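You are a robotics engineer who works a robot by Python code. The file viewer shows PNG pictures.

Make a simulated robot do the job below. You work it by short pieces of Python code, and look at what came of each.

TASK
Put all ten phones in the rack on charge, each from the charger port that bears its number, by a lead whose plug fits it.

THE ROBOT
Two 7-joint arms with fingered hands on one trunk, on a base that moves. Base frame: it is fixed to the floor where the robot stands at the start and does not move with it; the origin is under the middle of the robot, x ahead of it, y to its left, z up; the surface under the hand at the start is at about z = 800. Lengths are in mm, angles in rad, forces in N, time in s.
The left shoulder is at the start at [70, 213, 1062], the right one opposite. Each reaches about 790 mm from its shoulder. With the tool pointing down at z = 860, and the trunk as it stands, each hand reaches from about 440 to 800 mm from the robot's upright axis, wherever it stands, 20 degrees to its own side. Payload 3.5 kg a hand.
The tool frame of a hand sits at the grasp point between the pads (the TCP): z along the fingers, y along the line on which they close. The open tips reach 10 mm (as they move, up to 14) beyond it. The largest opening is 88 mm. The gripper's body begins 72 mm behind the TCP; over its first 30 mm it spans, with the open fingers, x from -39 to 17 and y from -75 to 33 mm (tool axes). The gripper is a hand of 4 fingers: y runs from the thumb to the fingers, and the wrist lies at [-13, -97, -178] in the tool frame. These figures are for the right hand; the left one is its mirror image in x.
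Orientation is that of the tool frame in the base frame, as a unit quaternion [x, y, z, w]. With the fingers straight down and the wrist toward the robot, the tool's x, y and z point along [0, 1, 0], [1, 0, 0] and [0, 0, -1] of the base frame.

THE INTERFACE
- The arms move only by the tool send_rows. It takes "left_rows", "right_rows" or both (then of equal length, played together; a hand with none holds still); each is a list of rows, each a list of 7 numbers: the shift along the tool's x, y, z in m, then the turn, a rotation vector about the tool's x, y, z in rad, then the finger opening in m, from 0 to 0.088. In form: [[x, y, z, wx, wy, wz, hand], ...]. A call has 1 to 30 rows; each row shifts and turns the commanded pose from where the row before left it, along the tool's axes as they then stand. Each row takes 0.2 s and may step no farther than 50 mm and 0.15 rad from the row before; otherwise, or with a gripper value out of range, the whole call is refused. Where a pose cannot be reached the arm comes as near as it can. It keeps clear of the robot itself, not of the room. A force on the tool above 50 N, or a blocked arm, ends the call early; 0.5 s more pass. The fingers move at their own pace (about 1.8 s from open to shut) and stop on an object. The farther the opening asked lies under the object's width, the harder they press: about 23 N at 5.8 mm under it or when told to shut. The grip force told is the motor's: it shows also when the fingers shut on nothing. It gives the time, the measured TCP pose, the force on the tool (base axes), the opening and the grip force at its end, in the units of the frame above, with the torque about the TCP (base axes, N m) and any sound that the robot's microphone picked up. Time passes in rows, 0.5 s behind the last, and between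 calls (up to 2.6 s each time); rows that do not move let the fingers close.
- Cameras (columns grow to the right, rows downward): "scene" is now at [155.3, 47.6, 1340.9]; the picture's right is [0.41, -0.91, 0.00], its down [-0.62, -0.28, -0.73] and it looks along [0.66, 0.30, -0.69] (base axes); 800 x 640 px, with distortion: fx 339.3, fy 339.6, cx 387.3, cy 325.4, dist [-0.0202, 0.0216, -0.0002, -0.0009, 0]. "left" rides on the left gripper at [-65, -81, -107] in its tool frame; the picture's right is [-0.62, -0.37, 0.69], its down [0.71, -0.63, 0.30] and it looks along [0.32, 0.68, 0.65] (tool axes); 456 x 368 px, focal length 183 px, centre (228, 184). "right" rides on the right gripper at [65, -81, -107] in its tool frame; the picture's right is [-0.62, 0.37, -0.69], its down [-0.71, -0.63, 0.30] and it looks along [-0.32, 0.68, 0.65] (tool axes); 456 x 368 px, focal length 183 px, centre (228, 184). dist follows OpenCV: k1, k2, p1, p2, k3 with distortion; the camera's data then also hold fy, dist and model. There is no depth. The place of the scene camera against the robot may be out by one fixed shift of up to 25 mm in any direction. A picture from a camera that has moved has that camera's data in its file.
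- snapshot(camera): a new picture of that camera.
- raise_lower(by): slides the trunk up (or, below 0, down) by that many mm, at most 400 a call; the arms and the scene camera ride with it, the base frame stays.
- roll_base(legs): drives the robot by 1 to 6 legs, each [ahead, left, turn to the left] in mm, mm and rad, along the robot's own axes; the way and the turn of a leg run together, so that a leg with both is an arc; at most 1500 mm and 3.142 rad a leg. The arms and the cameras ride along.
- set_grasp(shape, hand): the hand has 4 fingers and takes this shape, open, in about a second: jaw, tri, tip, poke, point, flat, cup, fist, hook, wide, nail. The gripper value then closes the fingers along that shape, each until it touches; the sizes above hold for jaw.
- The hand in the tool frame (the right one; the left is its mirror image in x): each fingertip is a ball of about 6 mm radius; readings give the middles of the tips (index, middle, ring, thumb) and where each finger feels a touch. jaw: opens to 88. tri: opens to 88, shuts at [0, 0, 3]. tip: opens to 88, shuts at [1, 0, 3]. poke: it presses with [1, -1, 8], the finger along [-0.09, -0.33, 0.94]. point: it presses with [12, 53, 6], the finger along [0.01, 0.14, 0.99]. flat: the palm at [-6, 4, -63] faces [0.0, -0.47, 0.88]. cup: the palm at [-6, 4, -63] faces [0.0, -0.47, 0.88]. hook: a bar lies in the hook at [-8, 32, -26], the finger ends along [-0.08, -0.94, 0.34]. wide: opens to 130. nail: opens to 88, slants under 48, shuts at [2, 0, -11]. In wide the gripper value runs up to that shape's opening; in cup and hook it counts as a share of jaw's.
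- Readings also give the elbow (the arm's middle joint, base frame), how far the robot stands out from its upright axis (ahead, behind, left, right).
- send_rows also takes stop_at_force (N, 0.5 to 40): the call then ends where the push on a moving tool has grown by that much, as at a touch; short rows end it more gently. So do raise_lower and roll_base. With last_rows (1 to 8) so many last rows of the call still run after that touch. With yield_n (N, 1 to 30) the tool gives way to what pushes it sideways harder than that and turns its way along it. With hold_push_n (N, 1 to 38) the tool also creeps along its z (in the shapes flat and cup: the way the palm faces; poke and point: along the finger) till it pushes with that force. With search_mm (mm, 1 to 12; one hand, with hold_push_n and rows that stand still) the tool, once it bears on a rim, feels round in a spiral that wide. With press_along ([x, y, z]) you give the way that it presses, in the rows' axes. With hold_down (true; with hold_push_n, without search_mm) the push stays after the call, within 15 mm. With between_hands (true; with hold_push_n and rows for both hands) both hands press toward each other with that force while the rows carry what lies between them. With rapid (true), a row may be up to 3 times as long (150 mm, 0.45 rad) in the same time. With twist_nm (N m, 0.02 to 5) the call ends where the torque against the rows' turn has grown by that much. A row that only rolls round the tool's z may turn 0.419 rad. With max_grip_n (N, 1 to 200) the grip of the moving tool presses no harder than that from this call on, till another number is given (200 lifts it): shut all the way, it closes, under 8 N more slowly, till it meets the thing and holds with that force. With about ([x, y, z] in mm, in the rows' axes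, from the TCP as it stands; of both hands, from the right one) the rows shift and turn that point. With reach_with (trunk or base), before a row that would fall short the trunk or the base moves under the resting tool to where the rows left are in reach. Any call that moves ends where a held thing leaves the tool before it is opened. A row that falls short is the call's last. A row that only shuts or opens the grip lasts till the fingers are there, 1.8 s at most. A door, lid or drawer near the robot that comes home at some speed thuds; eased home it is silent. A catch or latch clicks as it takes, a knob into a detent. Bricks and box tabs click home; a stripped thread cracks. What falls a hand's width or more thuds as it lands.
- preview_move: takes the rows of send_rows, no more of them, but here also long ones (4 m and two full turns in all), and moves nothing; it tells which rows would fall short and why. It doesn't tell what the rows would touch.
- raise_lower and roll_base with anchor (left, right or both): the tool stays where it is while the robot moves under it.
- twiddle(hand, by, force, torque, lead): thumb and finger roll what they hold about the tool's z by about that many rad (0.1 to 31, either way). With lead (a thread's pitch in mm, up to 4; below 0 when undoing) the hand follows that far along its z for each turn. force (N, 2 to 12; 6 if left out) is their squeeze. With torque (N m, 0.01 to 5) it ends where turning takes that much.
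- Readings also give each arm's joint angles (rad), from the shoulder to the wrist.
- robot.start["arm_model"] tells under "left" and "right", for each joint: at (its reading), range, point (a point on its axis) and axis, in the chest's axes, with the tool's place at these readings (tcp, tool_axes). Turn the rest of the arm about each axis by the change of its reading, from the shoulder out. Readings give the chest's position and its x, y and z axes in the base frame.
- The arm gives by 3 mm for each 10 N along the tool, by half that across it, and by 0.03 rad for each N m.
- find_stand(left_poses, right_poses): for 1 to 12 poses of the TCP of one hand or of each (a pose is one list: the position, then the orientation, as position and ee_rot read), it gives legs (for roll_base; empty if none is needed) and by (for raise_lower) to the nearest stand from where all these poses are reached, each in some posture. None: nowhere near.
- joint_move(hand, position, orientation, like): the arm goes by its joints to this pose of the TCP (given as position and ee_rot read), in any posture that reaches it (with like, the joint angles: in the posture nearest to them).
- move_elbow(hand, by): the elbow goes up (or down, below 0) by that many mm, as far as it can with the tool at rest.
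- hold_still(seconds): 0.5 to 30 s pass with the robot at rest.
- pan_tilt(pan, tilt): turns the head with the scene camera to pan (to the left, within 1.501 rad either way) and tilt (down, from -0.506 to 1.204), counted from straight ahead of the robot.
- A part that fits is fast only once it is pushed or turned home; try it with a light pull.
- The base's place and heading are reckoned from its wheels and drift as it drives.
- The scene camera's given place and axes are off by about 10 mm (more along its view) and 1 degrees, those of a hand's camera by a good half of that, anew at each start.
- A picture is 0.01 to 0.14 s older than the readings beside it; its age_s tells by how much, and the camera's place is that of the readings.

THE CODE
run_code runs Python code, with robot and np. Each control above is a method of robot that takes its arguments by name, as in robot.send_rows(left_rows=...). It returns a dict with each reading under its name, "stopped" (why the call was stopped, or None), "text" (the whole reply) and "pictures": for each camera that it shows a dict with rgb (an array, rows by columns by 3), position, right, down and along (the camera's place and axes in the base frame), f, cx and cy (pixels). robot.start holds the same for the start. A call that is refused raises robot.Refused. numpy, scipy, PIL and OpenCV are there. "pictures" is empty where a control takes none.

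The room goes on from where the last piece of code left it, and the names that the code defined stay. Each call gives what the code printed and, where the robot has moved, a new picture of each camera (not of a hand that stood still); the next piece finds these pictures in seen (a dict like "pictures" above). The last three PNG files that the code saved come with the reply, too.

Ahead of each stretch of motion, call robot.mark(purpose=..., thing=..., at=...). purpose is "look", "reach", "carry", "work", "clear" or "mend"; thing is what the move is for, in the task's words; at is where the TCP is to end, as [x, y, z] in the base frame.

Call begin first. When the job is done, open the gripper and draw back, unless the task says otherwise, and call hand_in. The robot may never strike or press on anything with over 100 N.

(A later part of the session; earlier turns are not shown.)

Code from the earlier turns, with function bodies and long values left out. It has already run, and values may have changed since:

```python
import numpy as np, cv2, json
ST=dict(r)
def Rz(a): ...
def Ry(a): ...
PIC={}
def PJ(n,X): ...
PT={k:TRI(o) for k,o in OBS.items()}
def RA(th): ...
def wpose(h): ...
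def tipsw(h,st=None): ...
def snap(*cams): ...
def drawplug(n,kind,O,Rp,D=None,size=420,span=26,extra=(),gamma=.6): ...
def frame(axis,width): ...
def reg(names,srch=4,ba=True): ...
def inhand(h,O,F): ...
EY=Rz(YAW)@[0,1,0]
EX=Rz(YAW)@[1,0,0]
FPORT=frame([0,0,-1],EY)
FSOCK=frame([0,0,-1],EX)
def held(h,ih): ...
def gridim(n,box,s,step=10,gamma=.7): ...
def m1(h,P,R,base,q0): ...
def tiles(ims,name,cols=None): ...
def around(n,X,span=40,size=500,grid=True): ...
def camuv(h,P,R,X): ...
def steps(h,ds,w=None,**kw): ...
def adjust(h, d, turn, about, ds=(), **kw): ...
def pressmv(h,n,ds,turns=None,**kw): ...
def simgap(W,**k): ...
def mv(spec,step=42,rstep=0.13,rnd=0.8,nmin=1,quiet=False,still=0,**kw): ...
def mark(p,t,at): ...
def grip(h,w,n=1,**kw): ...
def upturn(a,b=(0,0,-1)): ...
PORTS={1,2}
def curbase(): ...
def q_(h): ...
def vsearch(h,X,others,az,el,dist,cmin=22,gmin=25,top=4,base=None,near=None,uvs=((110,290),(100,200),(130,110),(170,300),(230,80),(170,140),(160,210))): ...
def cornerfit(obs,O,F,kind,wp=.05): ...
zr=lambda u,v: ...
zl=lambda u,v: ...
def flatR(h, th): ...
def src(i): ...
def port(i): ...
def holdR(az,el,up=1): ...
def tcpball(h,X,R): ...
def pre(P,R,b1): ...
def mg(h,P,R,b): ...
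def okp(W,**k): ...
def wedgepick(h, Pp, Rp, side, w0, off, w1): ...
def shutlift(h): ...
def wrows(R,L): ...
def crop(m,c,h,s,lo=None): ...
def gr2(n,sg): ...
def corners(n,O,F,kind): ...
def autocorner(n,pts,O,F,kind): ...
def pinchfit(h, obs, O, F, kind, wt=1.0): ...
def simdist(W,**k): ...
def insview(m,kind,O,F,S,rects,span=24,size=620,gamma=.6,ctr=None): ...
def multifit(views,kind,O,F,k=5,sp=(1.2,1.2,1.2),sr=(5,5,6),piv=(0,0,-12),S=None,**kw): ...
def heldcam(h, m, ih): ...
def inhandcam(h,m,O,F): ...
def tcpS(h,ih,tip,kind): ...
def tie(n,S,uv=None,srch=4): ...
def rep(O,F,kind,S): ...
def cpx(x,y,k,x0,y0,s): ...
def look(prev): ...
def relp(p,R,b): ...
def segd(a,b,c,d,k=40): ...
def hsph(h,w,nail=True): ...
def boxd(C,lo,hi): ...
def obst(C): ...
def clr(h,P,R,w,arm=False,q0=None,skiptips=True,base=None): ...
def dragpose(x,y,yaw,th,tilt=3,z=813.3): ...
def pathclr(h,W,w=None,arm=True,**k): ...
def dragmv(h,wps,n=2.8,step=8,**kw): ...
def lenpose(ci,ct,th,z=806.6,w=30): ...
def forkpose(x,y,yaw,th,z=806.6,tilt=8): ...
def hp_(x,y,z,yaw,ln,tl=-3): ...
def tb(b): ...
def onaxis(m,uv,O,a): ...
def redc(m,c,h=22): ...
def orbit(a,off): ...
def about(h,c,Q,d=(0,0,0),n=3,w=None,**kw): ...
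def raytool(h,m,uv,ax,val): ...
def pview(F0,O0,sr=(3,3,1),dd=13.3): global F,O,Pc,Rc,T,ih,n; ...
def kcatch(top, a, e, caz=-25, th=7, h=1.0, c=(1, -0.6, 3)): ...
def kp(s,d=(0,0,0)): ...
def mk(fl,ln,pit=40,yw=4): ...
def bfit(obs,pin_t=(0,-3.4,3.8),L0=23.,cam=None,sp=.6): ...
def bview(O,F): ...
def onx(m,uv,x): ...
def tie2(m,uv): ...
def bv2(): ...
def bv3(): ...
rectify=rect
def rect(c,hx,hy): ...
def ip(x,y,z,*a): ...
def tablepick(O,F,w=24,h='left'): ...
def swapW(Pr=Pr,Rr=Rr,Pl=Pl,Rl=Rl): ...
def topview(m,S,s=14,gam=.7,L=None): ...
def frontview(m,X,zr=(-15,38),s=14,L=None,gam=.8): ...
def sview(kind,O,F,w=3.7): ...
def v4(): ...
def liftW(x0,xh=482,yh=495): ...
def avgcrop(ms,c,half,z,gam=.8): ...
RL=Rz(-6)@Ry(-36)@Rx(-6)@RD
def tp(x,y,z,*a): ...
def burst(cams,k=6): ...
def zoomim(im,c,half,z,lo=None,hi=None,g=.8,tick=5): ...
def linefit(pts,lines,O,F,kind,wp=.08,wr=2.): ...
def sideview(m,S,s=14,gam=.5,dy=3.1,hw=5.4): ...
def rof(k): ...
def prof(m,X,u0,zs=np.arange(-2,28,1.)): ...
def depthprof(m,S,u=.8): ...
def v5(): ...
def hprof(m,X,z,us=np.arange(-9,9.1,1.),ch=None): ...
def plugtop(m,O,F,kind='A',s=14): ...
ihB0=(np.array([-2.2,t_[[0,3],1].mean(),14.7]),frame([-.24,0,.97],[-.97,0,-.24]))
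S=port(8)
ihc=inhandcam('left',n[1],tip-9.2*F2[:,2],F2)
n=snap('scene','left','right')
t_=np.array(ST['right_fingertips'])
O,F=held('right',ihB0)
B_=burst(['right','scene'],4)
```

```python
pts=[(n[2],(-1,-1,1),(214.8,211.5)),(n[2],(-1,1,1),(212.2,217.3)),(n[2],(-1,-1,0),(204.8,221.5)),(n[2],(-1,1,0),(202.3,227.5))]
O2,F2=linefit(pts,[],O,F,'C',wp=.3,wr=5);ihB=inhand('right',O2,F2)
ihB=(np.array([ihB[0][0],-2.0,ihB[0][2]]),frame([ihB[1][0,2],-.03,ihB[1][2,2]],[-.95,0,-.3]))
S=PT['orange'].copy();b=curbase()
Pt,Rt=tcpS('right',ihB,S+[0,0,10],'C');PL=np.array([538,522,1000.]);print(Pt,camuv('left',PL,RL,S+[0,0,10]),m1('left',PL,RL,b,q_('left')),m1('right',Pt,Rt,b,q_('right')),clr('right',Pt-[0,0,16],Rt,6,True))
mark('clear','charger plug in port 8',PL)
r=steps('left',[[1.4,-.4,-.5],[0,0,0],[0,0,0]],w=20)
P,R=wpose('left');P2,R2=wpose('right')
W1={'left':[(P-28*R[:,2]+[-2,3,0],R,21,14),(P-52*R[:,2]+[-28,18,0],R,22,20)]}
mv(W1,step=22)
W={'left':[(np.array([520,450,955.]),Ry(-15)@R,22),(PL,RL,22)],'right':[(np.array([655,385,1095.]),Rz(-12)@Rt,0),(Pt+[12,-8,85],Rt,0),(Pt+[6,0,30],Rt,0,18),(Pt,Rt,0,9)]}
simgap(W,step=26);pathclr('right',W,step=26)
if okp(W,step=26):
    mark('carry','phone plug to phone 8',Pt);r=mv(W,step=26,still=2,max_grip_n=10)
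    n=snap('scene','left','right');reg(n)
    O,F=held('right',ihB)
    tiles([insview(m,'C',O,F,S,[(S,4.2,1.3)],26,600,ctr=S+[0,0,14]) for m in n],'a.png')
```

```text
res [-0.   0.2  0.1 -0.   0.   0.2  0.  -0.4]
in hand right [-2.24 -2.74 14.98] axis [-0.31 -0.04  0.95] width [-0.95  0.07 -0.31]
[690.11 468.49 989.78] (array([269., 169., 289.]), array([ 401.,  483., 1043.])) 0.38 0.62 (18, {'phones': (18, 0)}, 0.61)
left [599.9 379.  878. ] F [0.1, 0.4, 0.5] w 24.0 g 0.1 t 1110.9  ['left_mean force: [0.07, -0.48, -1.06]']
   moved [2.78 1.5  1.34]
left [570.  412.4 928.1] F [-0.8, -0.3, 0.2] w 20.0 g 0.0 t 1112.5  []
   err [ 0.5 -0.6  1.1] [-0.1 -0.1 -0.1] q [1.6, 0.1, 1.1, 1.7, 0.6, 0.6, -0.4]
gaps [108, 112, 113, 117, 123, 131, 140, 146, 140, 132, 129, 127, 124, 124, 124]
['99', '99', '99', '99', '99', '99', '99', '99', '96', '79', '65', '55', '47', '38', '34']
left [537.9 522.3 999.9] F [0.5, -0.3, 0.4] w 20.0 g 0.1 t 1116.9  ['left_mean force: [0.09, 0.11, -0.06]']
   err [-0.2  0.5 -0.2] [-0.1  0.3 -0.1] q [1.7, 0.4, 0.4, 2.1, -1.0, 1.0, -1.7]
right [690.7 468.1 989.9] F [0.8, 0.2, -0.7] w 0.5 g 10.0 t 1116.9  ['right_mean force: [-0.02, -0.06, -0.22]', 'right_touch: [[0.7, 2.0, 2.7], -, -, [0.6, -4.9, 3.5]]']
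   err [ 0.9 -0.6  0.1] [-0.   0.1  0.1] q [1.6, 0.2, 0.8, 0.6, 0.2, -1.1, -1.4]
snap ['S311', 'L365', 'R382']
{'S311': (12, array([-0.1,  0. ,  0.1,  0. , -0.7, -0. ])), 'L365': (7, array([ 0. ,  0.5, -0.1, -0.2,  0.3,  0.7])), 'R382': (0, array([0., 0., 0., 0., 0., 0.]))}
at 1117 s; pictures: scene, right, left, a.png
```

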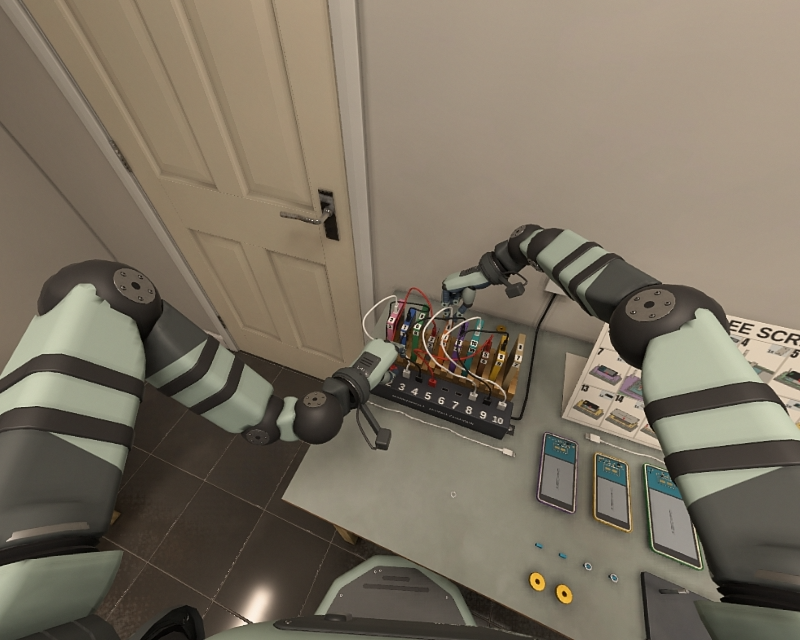

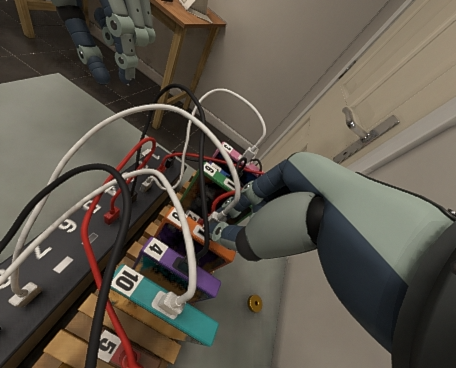

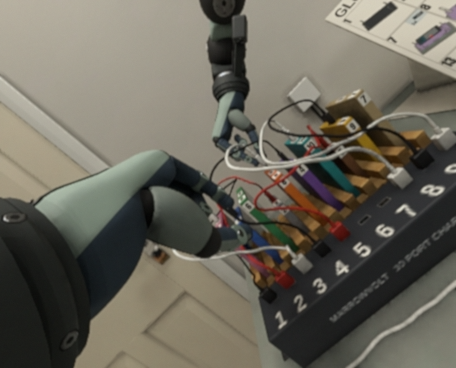

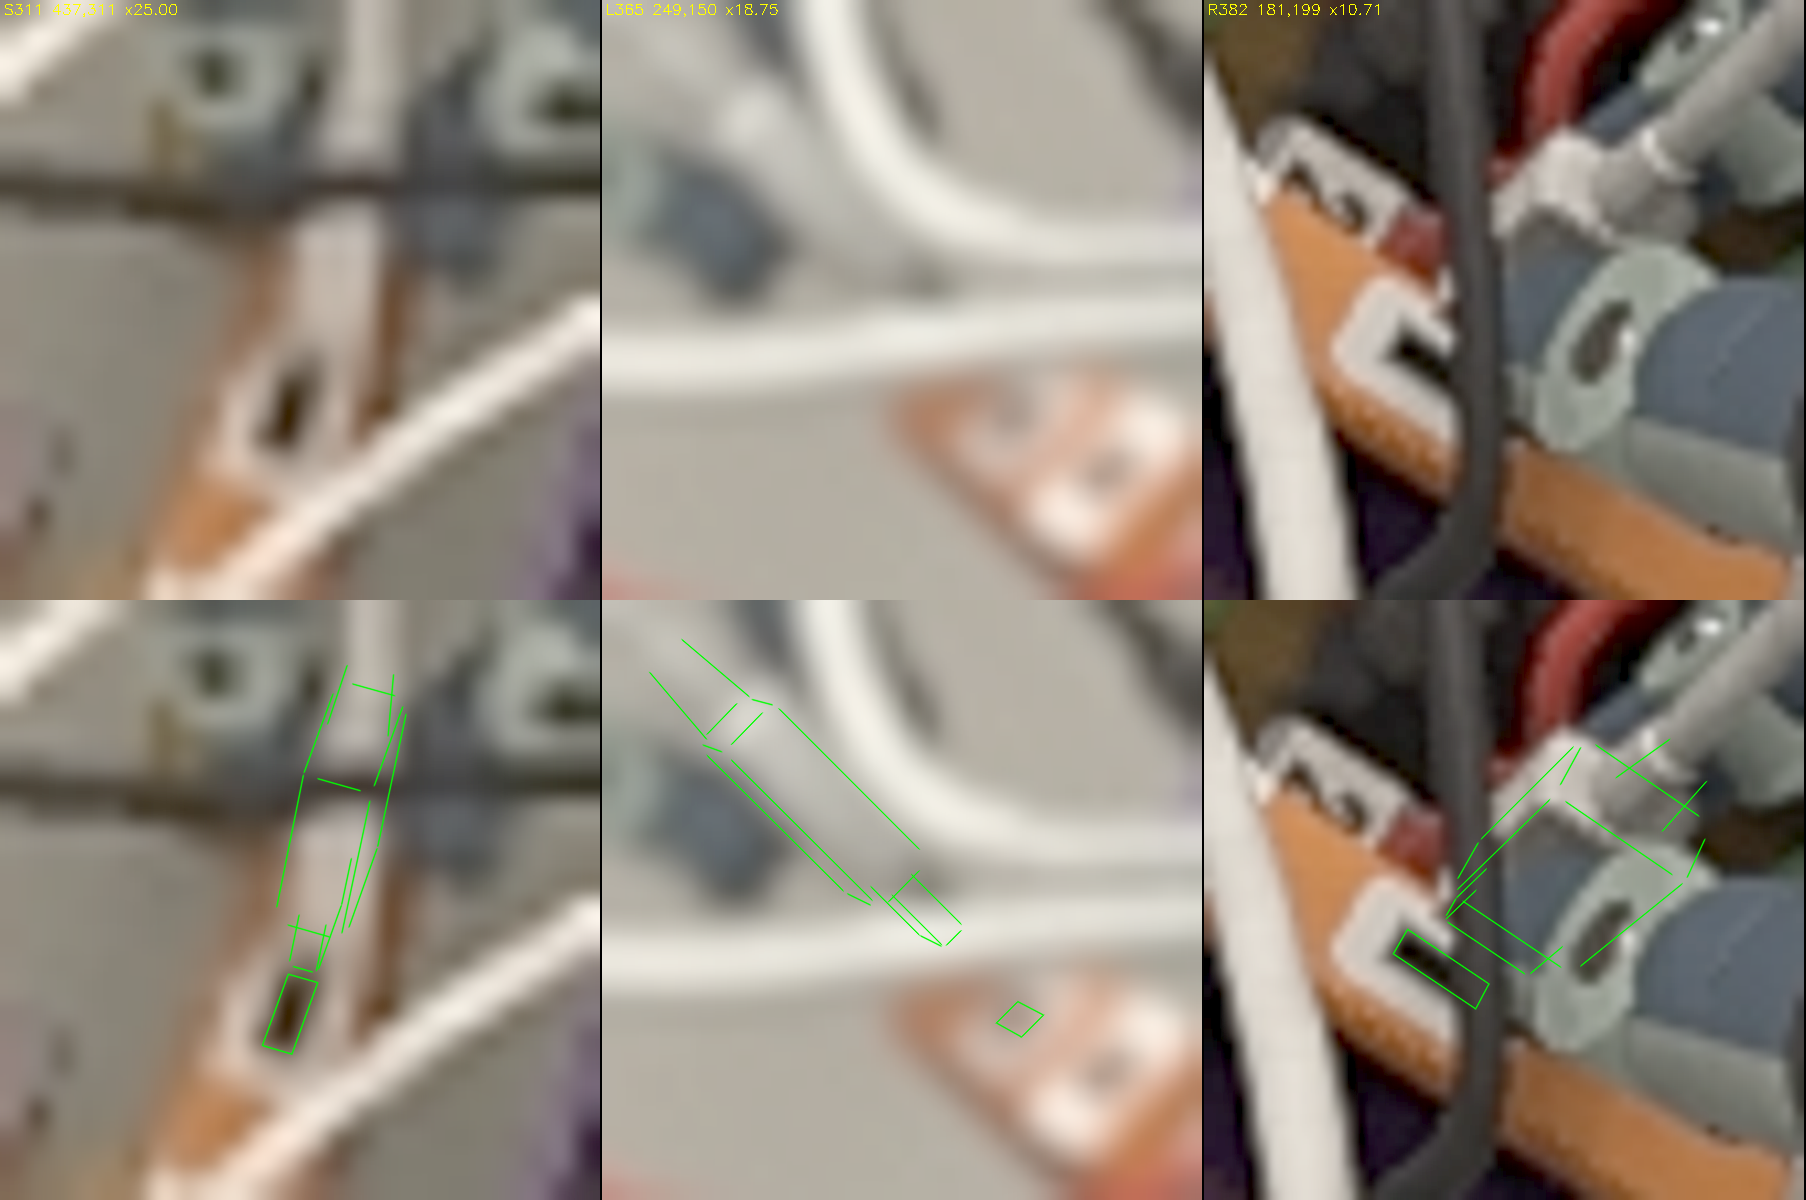

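```python
def burstin(n,k=6):
    cs={'S':'scene','L':'left','R':'right'};B=burst([cs[m[0]] for m in n],k)
    for m in n: PIC[m]['p']['rgb']=np.clip(B[cs[m[0]]]+.5,0,255).astype(np.uint8)
burstin(n)
def v6(hw=5.9,zr=(-15,42)): tiles([frontview(n[1],S,zr,gam=1.3),frontview(n[0],S,zr,gam=1.2),topview(n[2],S,11,gam=.9),rectify(n[2],S+3.1*EY,EX,[0,0,1],(-14,8),(-6,42),s=16,gam=.8,lines=[((-hw,-6),(-hw,42)),((-14,0),(8,0))]+[((-14,z),(-13,z)) for z in range(5,42,5)])],'a.png');print('tips',(tipsw('right')[[0,3]]-S).round(1).tolist())
v6();print(ST['right_fingertips'])
tiles([rectify(m,PT['teal']+3.1*EY,EX,[0,0,1],(-14,8),(-6,42),s=14,gam=.8,lines=[((-5.9,-6),(-5.9,42)),((-14,0),(8,0))]+[((-14,z),(-13,z)) for z in range(5,42,5)]) for m in('R335','R336','R337','R341')]+[topview(m,PT['teal'],9,gam=.9) for m in('R336','R341')],'b.png')
```

```text
tips [[1.1, 6.3, 28.7], [2.5, -7.8, 29.5]]
[[0.9, 5.3, 3.5], [-7.0, -2.2, -48.8], [-22.1, -4.3, -55.0], [0.3, -8.8, 2.0]]
at 1117 s; pictures: a.png, b.png
```

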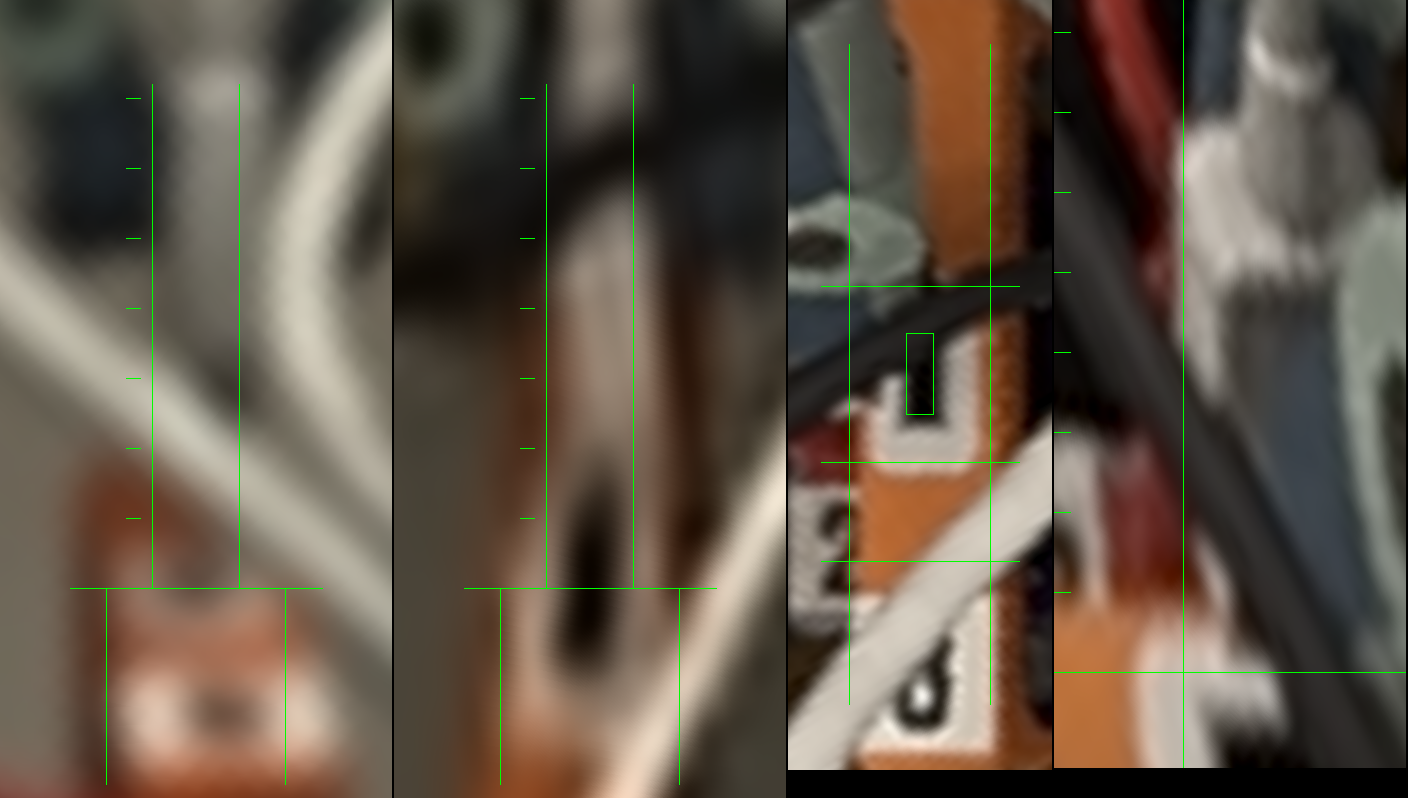

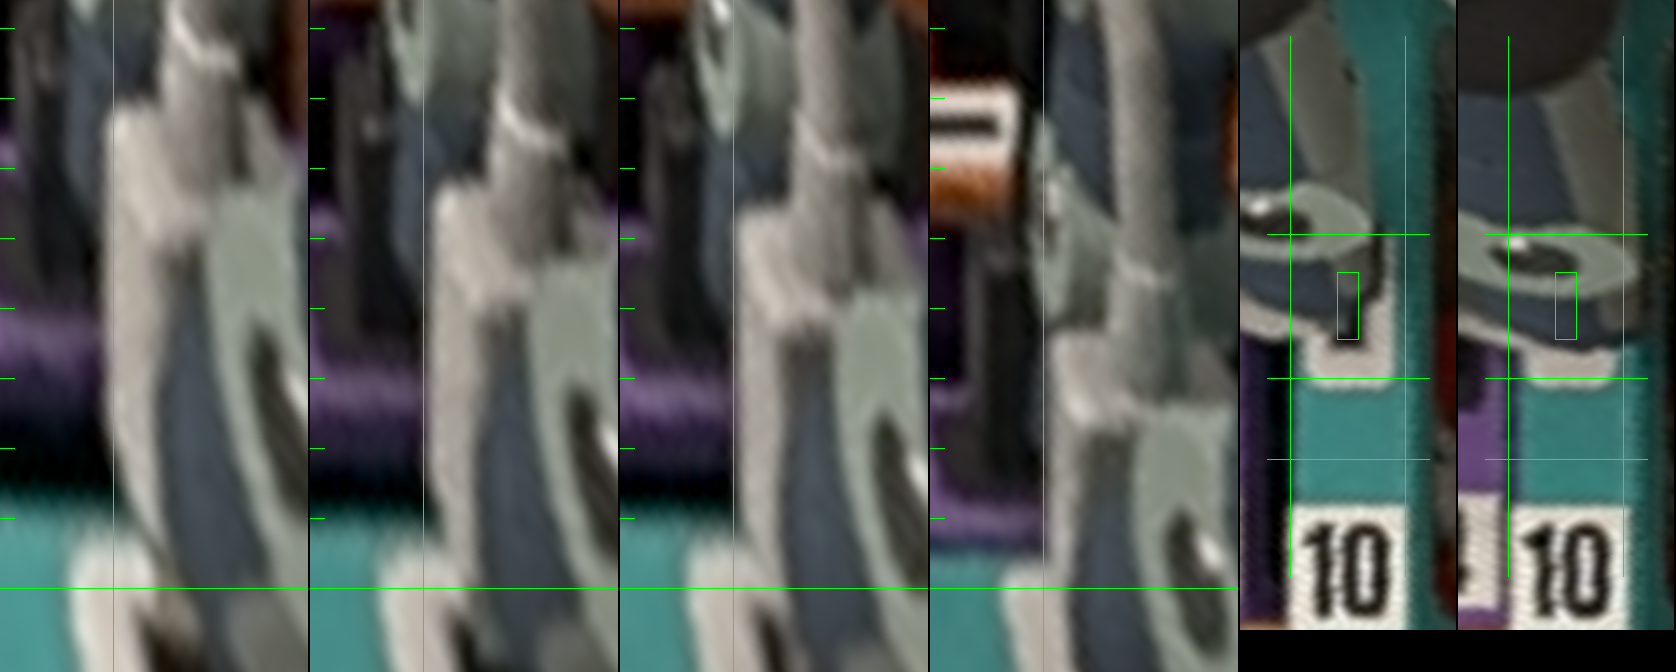

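```python
tip=S+[-1.5,-1.5,10.6];Fm=frame([0,np.radians(-1.2),-1],FSOCK[:,0]);Om=tip-6.5*Fm[:,2];ihB=inhand('right',Om,Fm);ihc=inhandcam('right',n[2],Om,Fm);d=S+[0,0,2.7]-tip
mark('work','phone plug into phone 8',wpose('right')[0]+d-[0,0,9])
r=adjust('right',d*[1,1,.5],upturn(Fm[:,2]),tip,[[0,0,d[2]*.5],[0,0,0]])
n=snap('scene','left','right');reg(n);burstin(n);v6(zr=(-15,36))
```

```text
in hand right [ 0.03 -2.64 15.16] axis [-0.31 -0.05  0.95] width [-0.95 -0.   -0.31]
right [693.  467.4 982.1] F [-0.4, -0.5, -0.4] w 0.5 g 9.8 t 1117.8  ['right_touch: [[1.7, 1.9, 3.6], -, -, [0.9, -4.7, 2.8]]']
   moved [ 2.11 -0.44 -7.75]
snap ['S312', 'L366', 'R383']
{'S312': (12, array([-0.1,  0. ,  0.1,  0. , -0.6, -0.1])), 'L366': (7, array([ 0.6,  0.5, -0.1, -0.2,  0.8,  0.5])), 'R383': (1, array([ 0.1, -0.6,  0.2,  0.6,  0.3,  0.5]))}
tips [[0.5, 5.3, 21.2], [4.3, -8.5, 21.5]]
at 1119 s; pictures: scene, right, a.png
```

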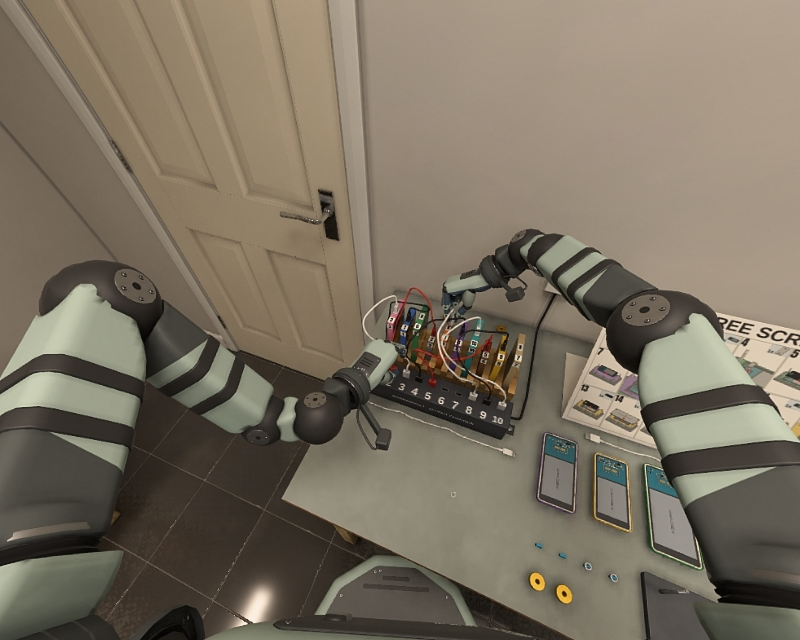

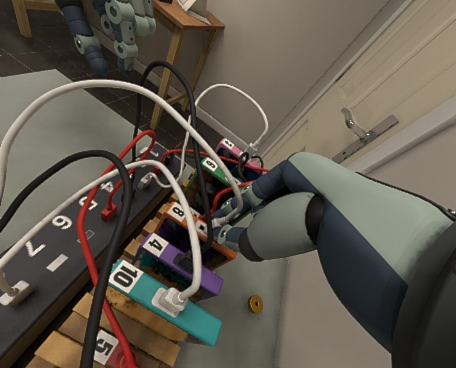

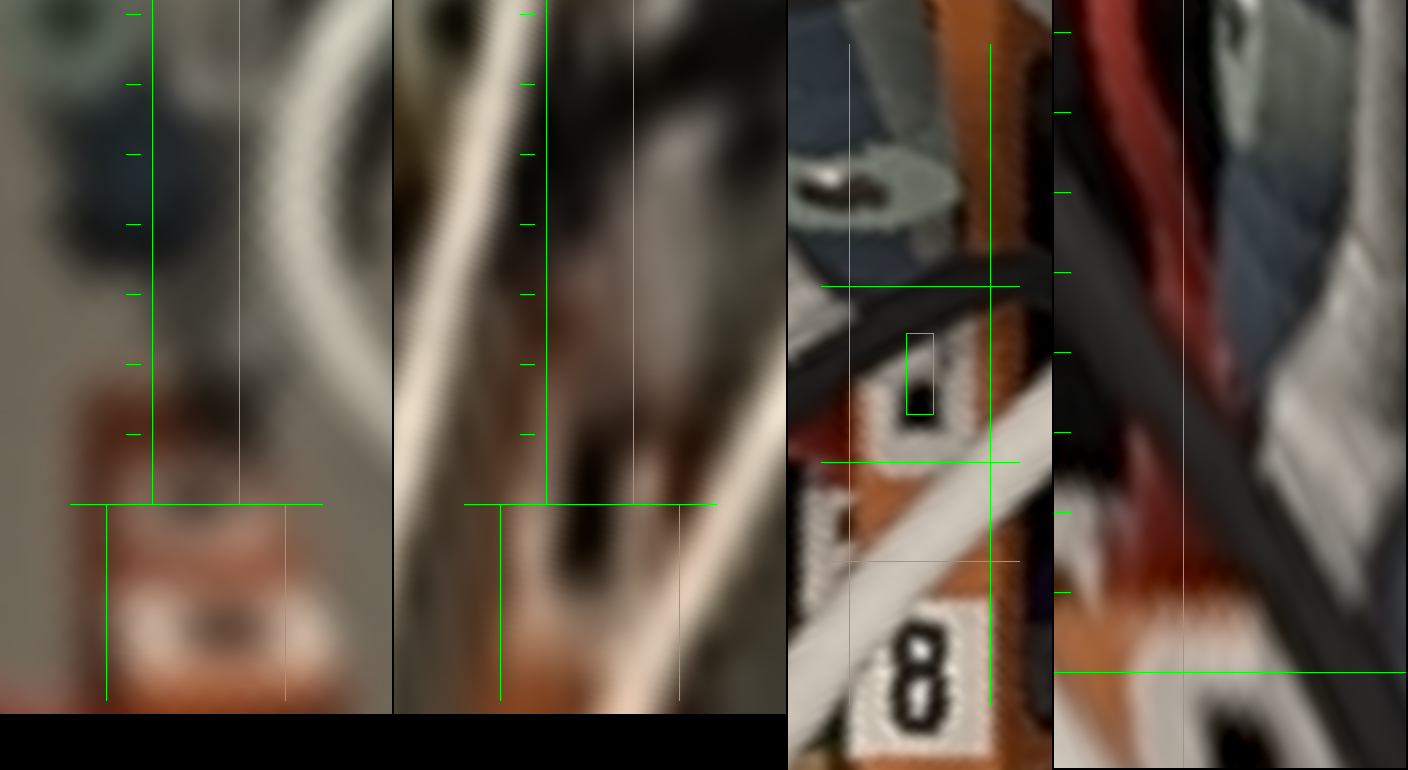

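```python
print(ST['right_fingertips'],ST['right_touch'],ST['right_width'],ST['right_grip_force'],ST['right_contact_force'])
tiles([gridim(n[2],(190,185,260,255),11,5,gamma=.8),gridim(n[0],(435,300,470,335),22,5,gamma=.9),gridim(n[1],(240,140,285,185),17,5,gamma=1.2)],'a.png')
```

```text
[[3.3, 5.0, 3.9], [-7.0, -2.2, -48.8], [-22.1, -4.3, -55.0], [0.3, -8.8, 2.0]] [[1.7, 1.9, 3.6], None, None, [0.9, -4.7, 2.8]] 0.5 9.8 [-0.4, -0.5, -0.4]
at 1119 s; pictures: a.png
```

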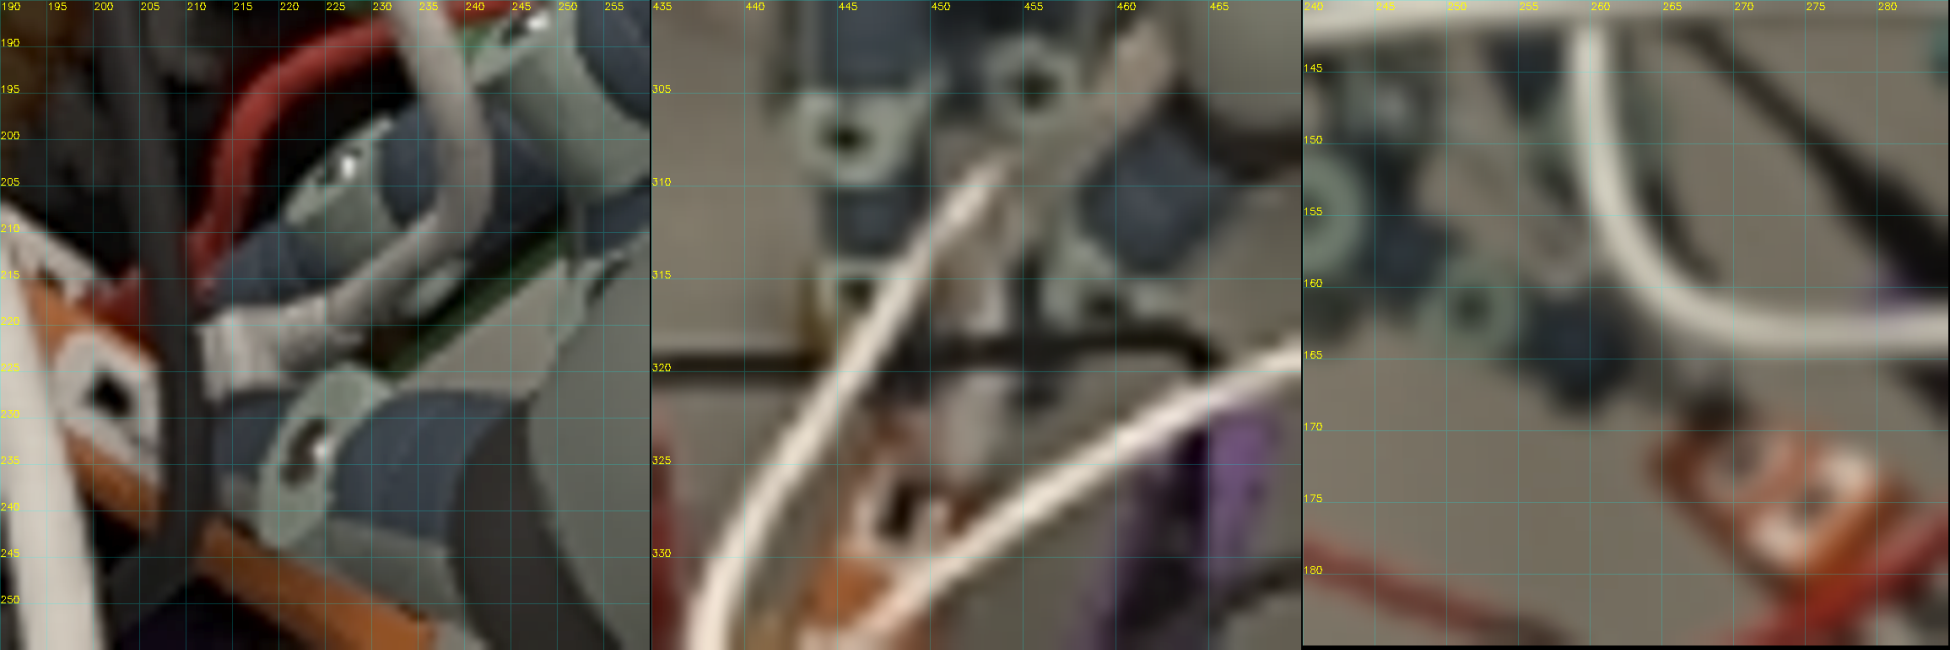

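```python
mark('mend','phone plug for phone 8',wpose('right')[0])
r=grip('right',0,4,max_grip_n=5)
n=snap('scene','left','right');reg(n)
tiles([gridim(n[2],(190,185,260,255),11,5,gamma=.8),gridim(n[0],(435,300,470,335),22,5,gamma=.9),gridim(n[1],(240,140,285,185),17,5,gamma=1.2)],'a.png')
```

```text
right [692.5 467.1 982. ] F [0.8, -0.7, -0.7] w 0.0 g 5.2 t 1120.1  ['right_mean force: [0.08, 0.18, -0.21]', 'right_touch: [[-0.6, -2.5, 2.4], -, -, [-5.0, -7.4, 0.9]]']
   tips [[1.3, 1.1, 2.7], [-6.8, -1.1, -47.9], [-21.9, -3.9, -54.2], [-7.3, -10.5, 1.5]]
snap ['S313', 'L367', 'R384']
{'S313': (12, array([-0.1,  0. ,  0.1, -0. , -0.6, -0.1])), 'L367': (7, array([ 0.5,  0.5, -0.1, -0.2,  0.8,  0.5])), 'R384': (1, array([ 0.1, -0.6,  0.2,  0.6,  0.3,  0.5]))}
at 1120 s; pictures: scene, a.png
```

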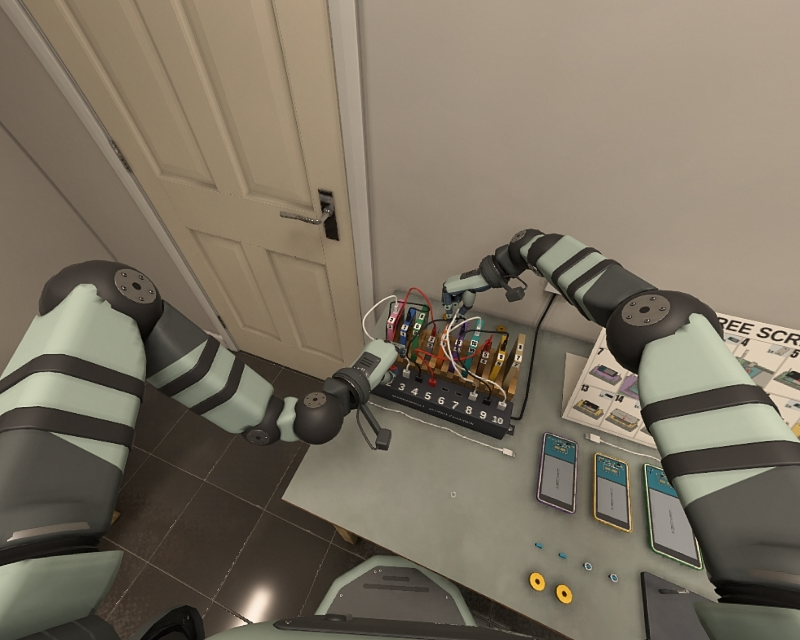

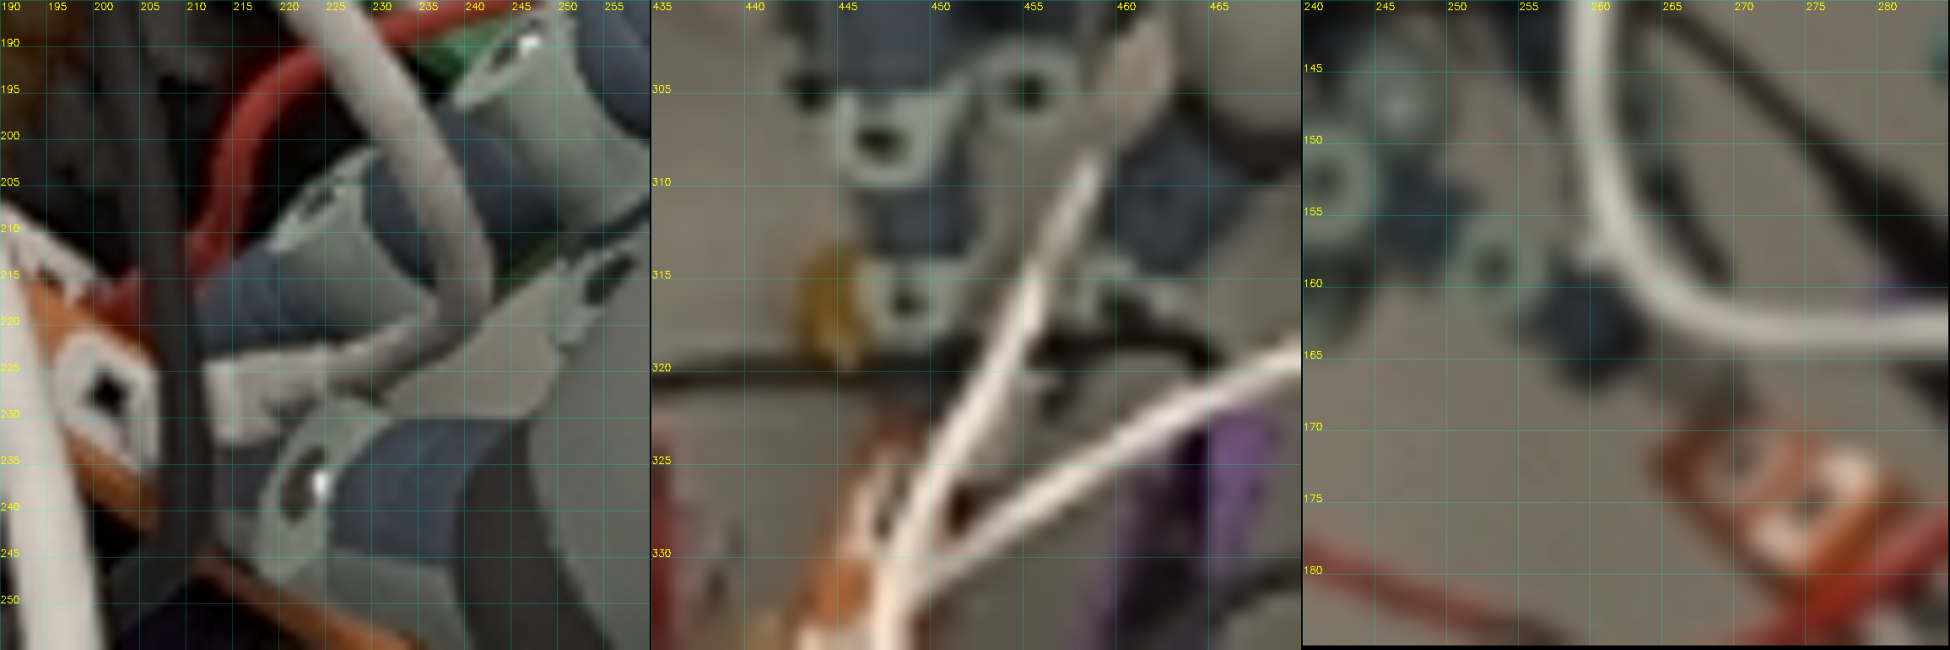

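```python
r=grip('right',0,4,max_grip_n=2)
n=snap('scene','left','right');reg(n);print(ST['right_fingertips'])
tiles([gridim(n[2],(190,185,260,255),11,5,gamma=.8),gridim(n[0],(435,300,470,335),22,5,gamma=.9),gridim(n[1],(240,140,285,185),17,5,gamma=1.2)],'a.png')
```

```text
right [692.5 467.1 982. ] F [0.7, 0.5, 0.0] w 0.0 g 1.6 t 1121.4  ['right_mean force: [0.14, 0.26, -0.14]', 'right_touch: [[0.0, 1.6, 4.2], -, -, [-2.9, -6.7, 3.3]]']
   tips [[0.8, 3.7, 3.8], [-7.3, -2.9, -44.3], [-22.1, -4.4, -50.8], [-3.2, -11.1, 2.0]]
snap ['S314', 'L368', 'R385']
{'S314': (12, array([-0.1,  0. ,  0.1, -0. , -0.6, -0.1])), 'L368': (7, array([ 0.5,  0.5, -0.2, -0.2,  0.8,  0.5])), 'R385': (1, array([ 0.1, -0.6,  0.2,  0.6,  0.3,  0.5]))}
[[0.8, 3.7, 3.8], [-7.3, -2.9, -44.3], [-22.1, -4.4, -50.8], [-3.2, -11.1, 2.0]]
at 1121 s; pictures: scene, a.png
```

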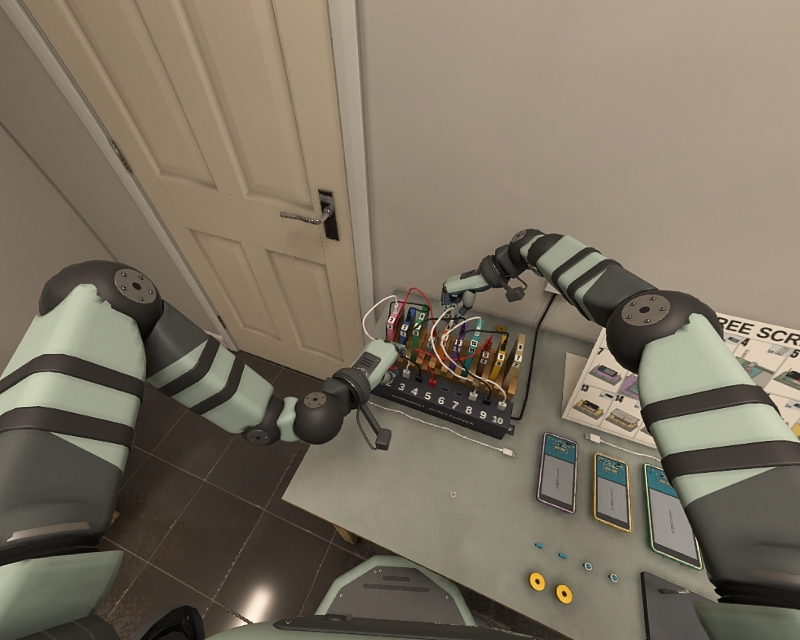

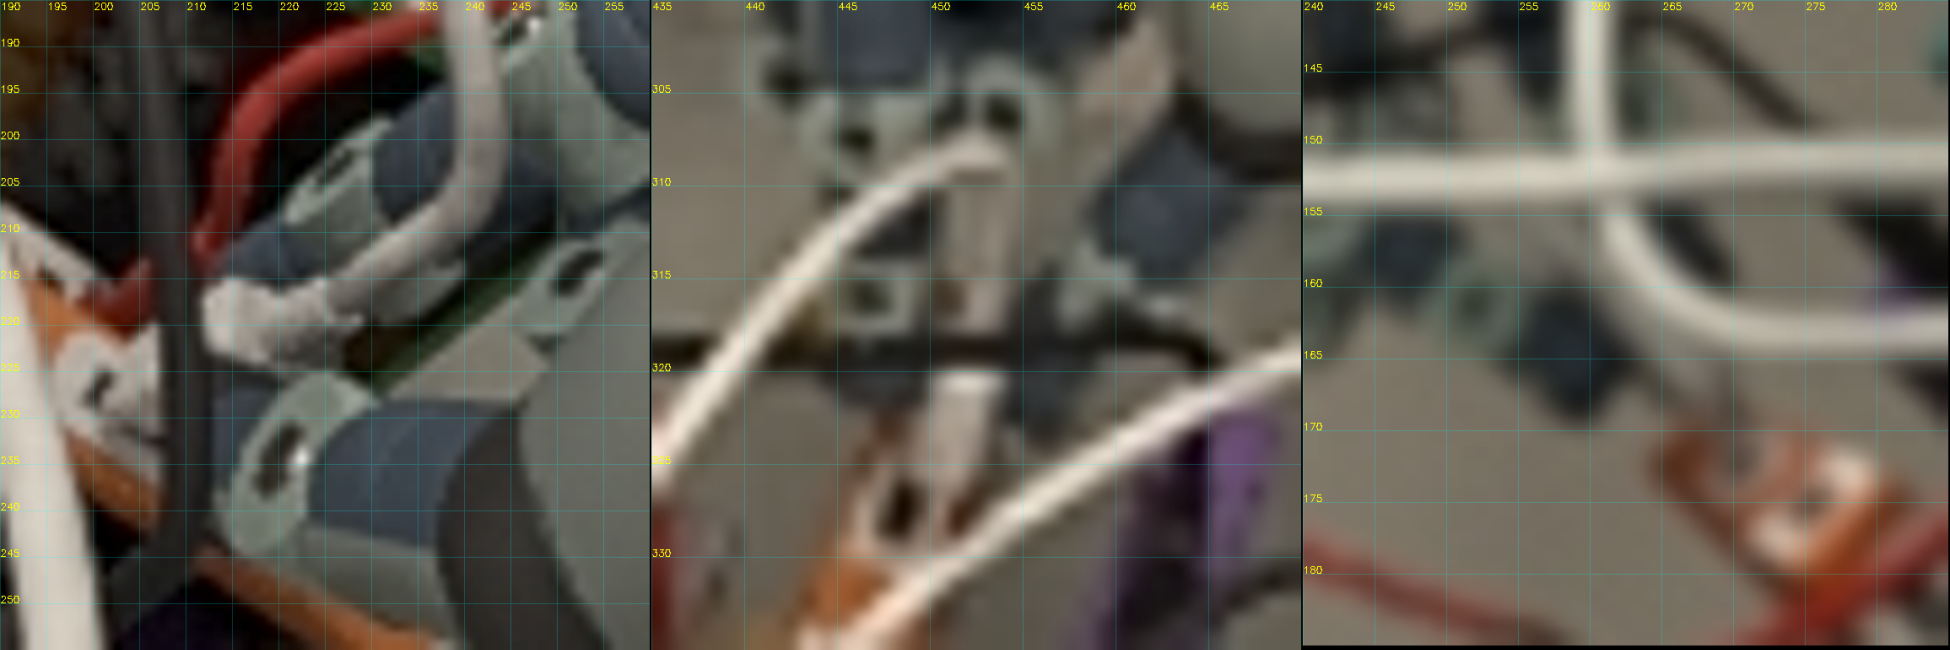

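```python
r=grip('right',0,5,max_grip_n=1.5)
n=snap('scene','left','right');reg(n);burstin(n);print(ST['right_fingertips'],ST['right_touch'])
v6(zr=(-15,36));tiles([gridim(n[2],(190,200,240,250),15,5,gamma=.8),gridim(n[0],(440,308,462,334),28,5,gamma=.9),gridim(n[1],(250,150,280,180),24,5,gamma=1.2)],'b.png')
```

```text
right [692.5 467.1 982. ] F [-0.6, 0.0, -0.2] w 0.0 g 1.3 t 1122.5  ['right_mean force: [0.02, 0.18, 0.06]', 'right_touch: [[0.1, 0.6, 3.6], -, -, [-2.7, -6.5, 3.0]]']
   tips [[1.0, 5.1, 5.0], [-7.1, -3.3, -42.9], [-21.3, -6.4, -49.8], [-2.2, -9.8, 1.7]]
snap ['S315', 'L369', 'R386']
{'S315': (12, array([-0.1,  0. ,  0.1, -0. , -0.6, -0.1])), 'L369': (7, array([ 0.5,  0.5, -0.2, -0.2,  0.8,  0.5])), 'R386': (1, array([ 0.1, -0.6,  0.2,  0.6,  0.3,  0.5]))}
[[1.0, 5.1, 5.0], [-7.1, -3.3, -42.9], [-21.3, -6.4, -49.8], [-2.2, -9.8, 1.7]] [[0.1, 0.6, 3.6], None, None, [-2.7, -6.5, 3.0]]
tips [[2.3, 5.5, 19.5], [6.8, -9.4, 20.9]]
at 1123 s; pictures: scene, a.png, b.png
```

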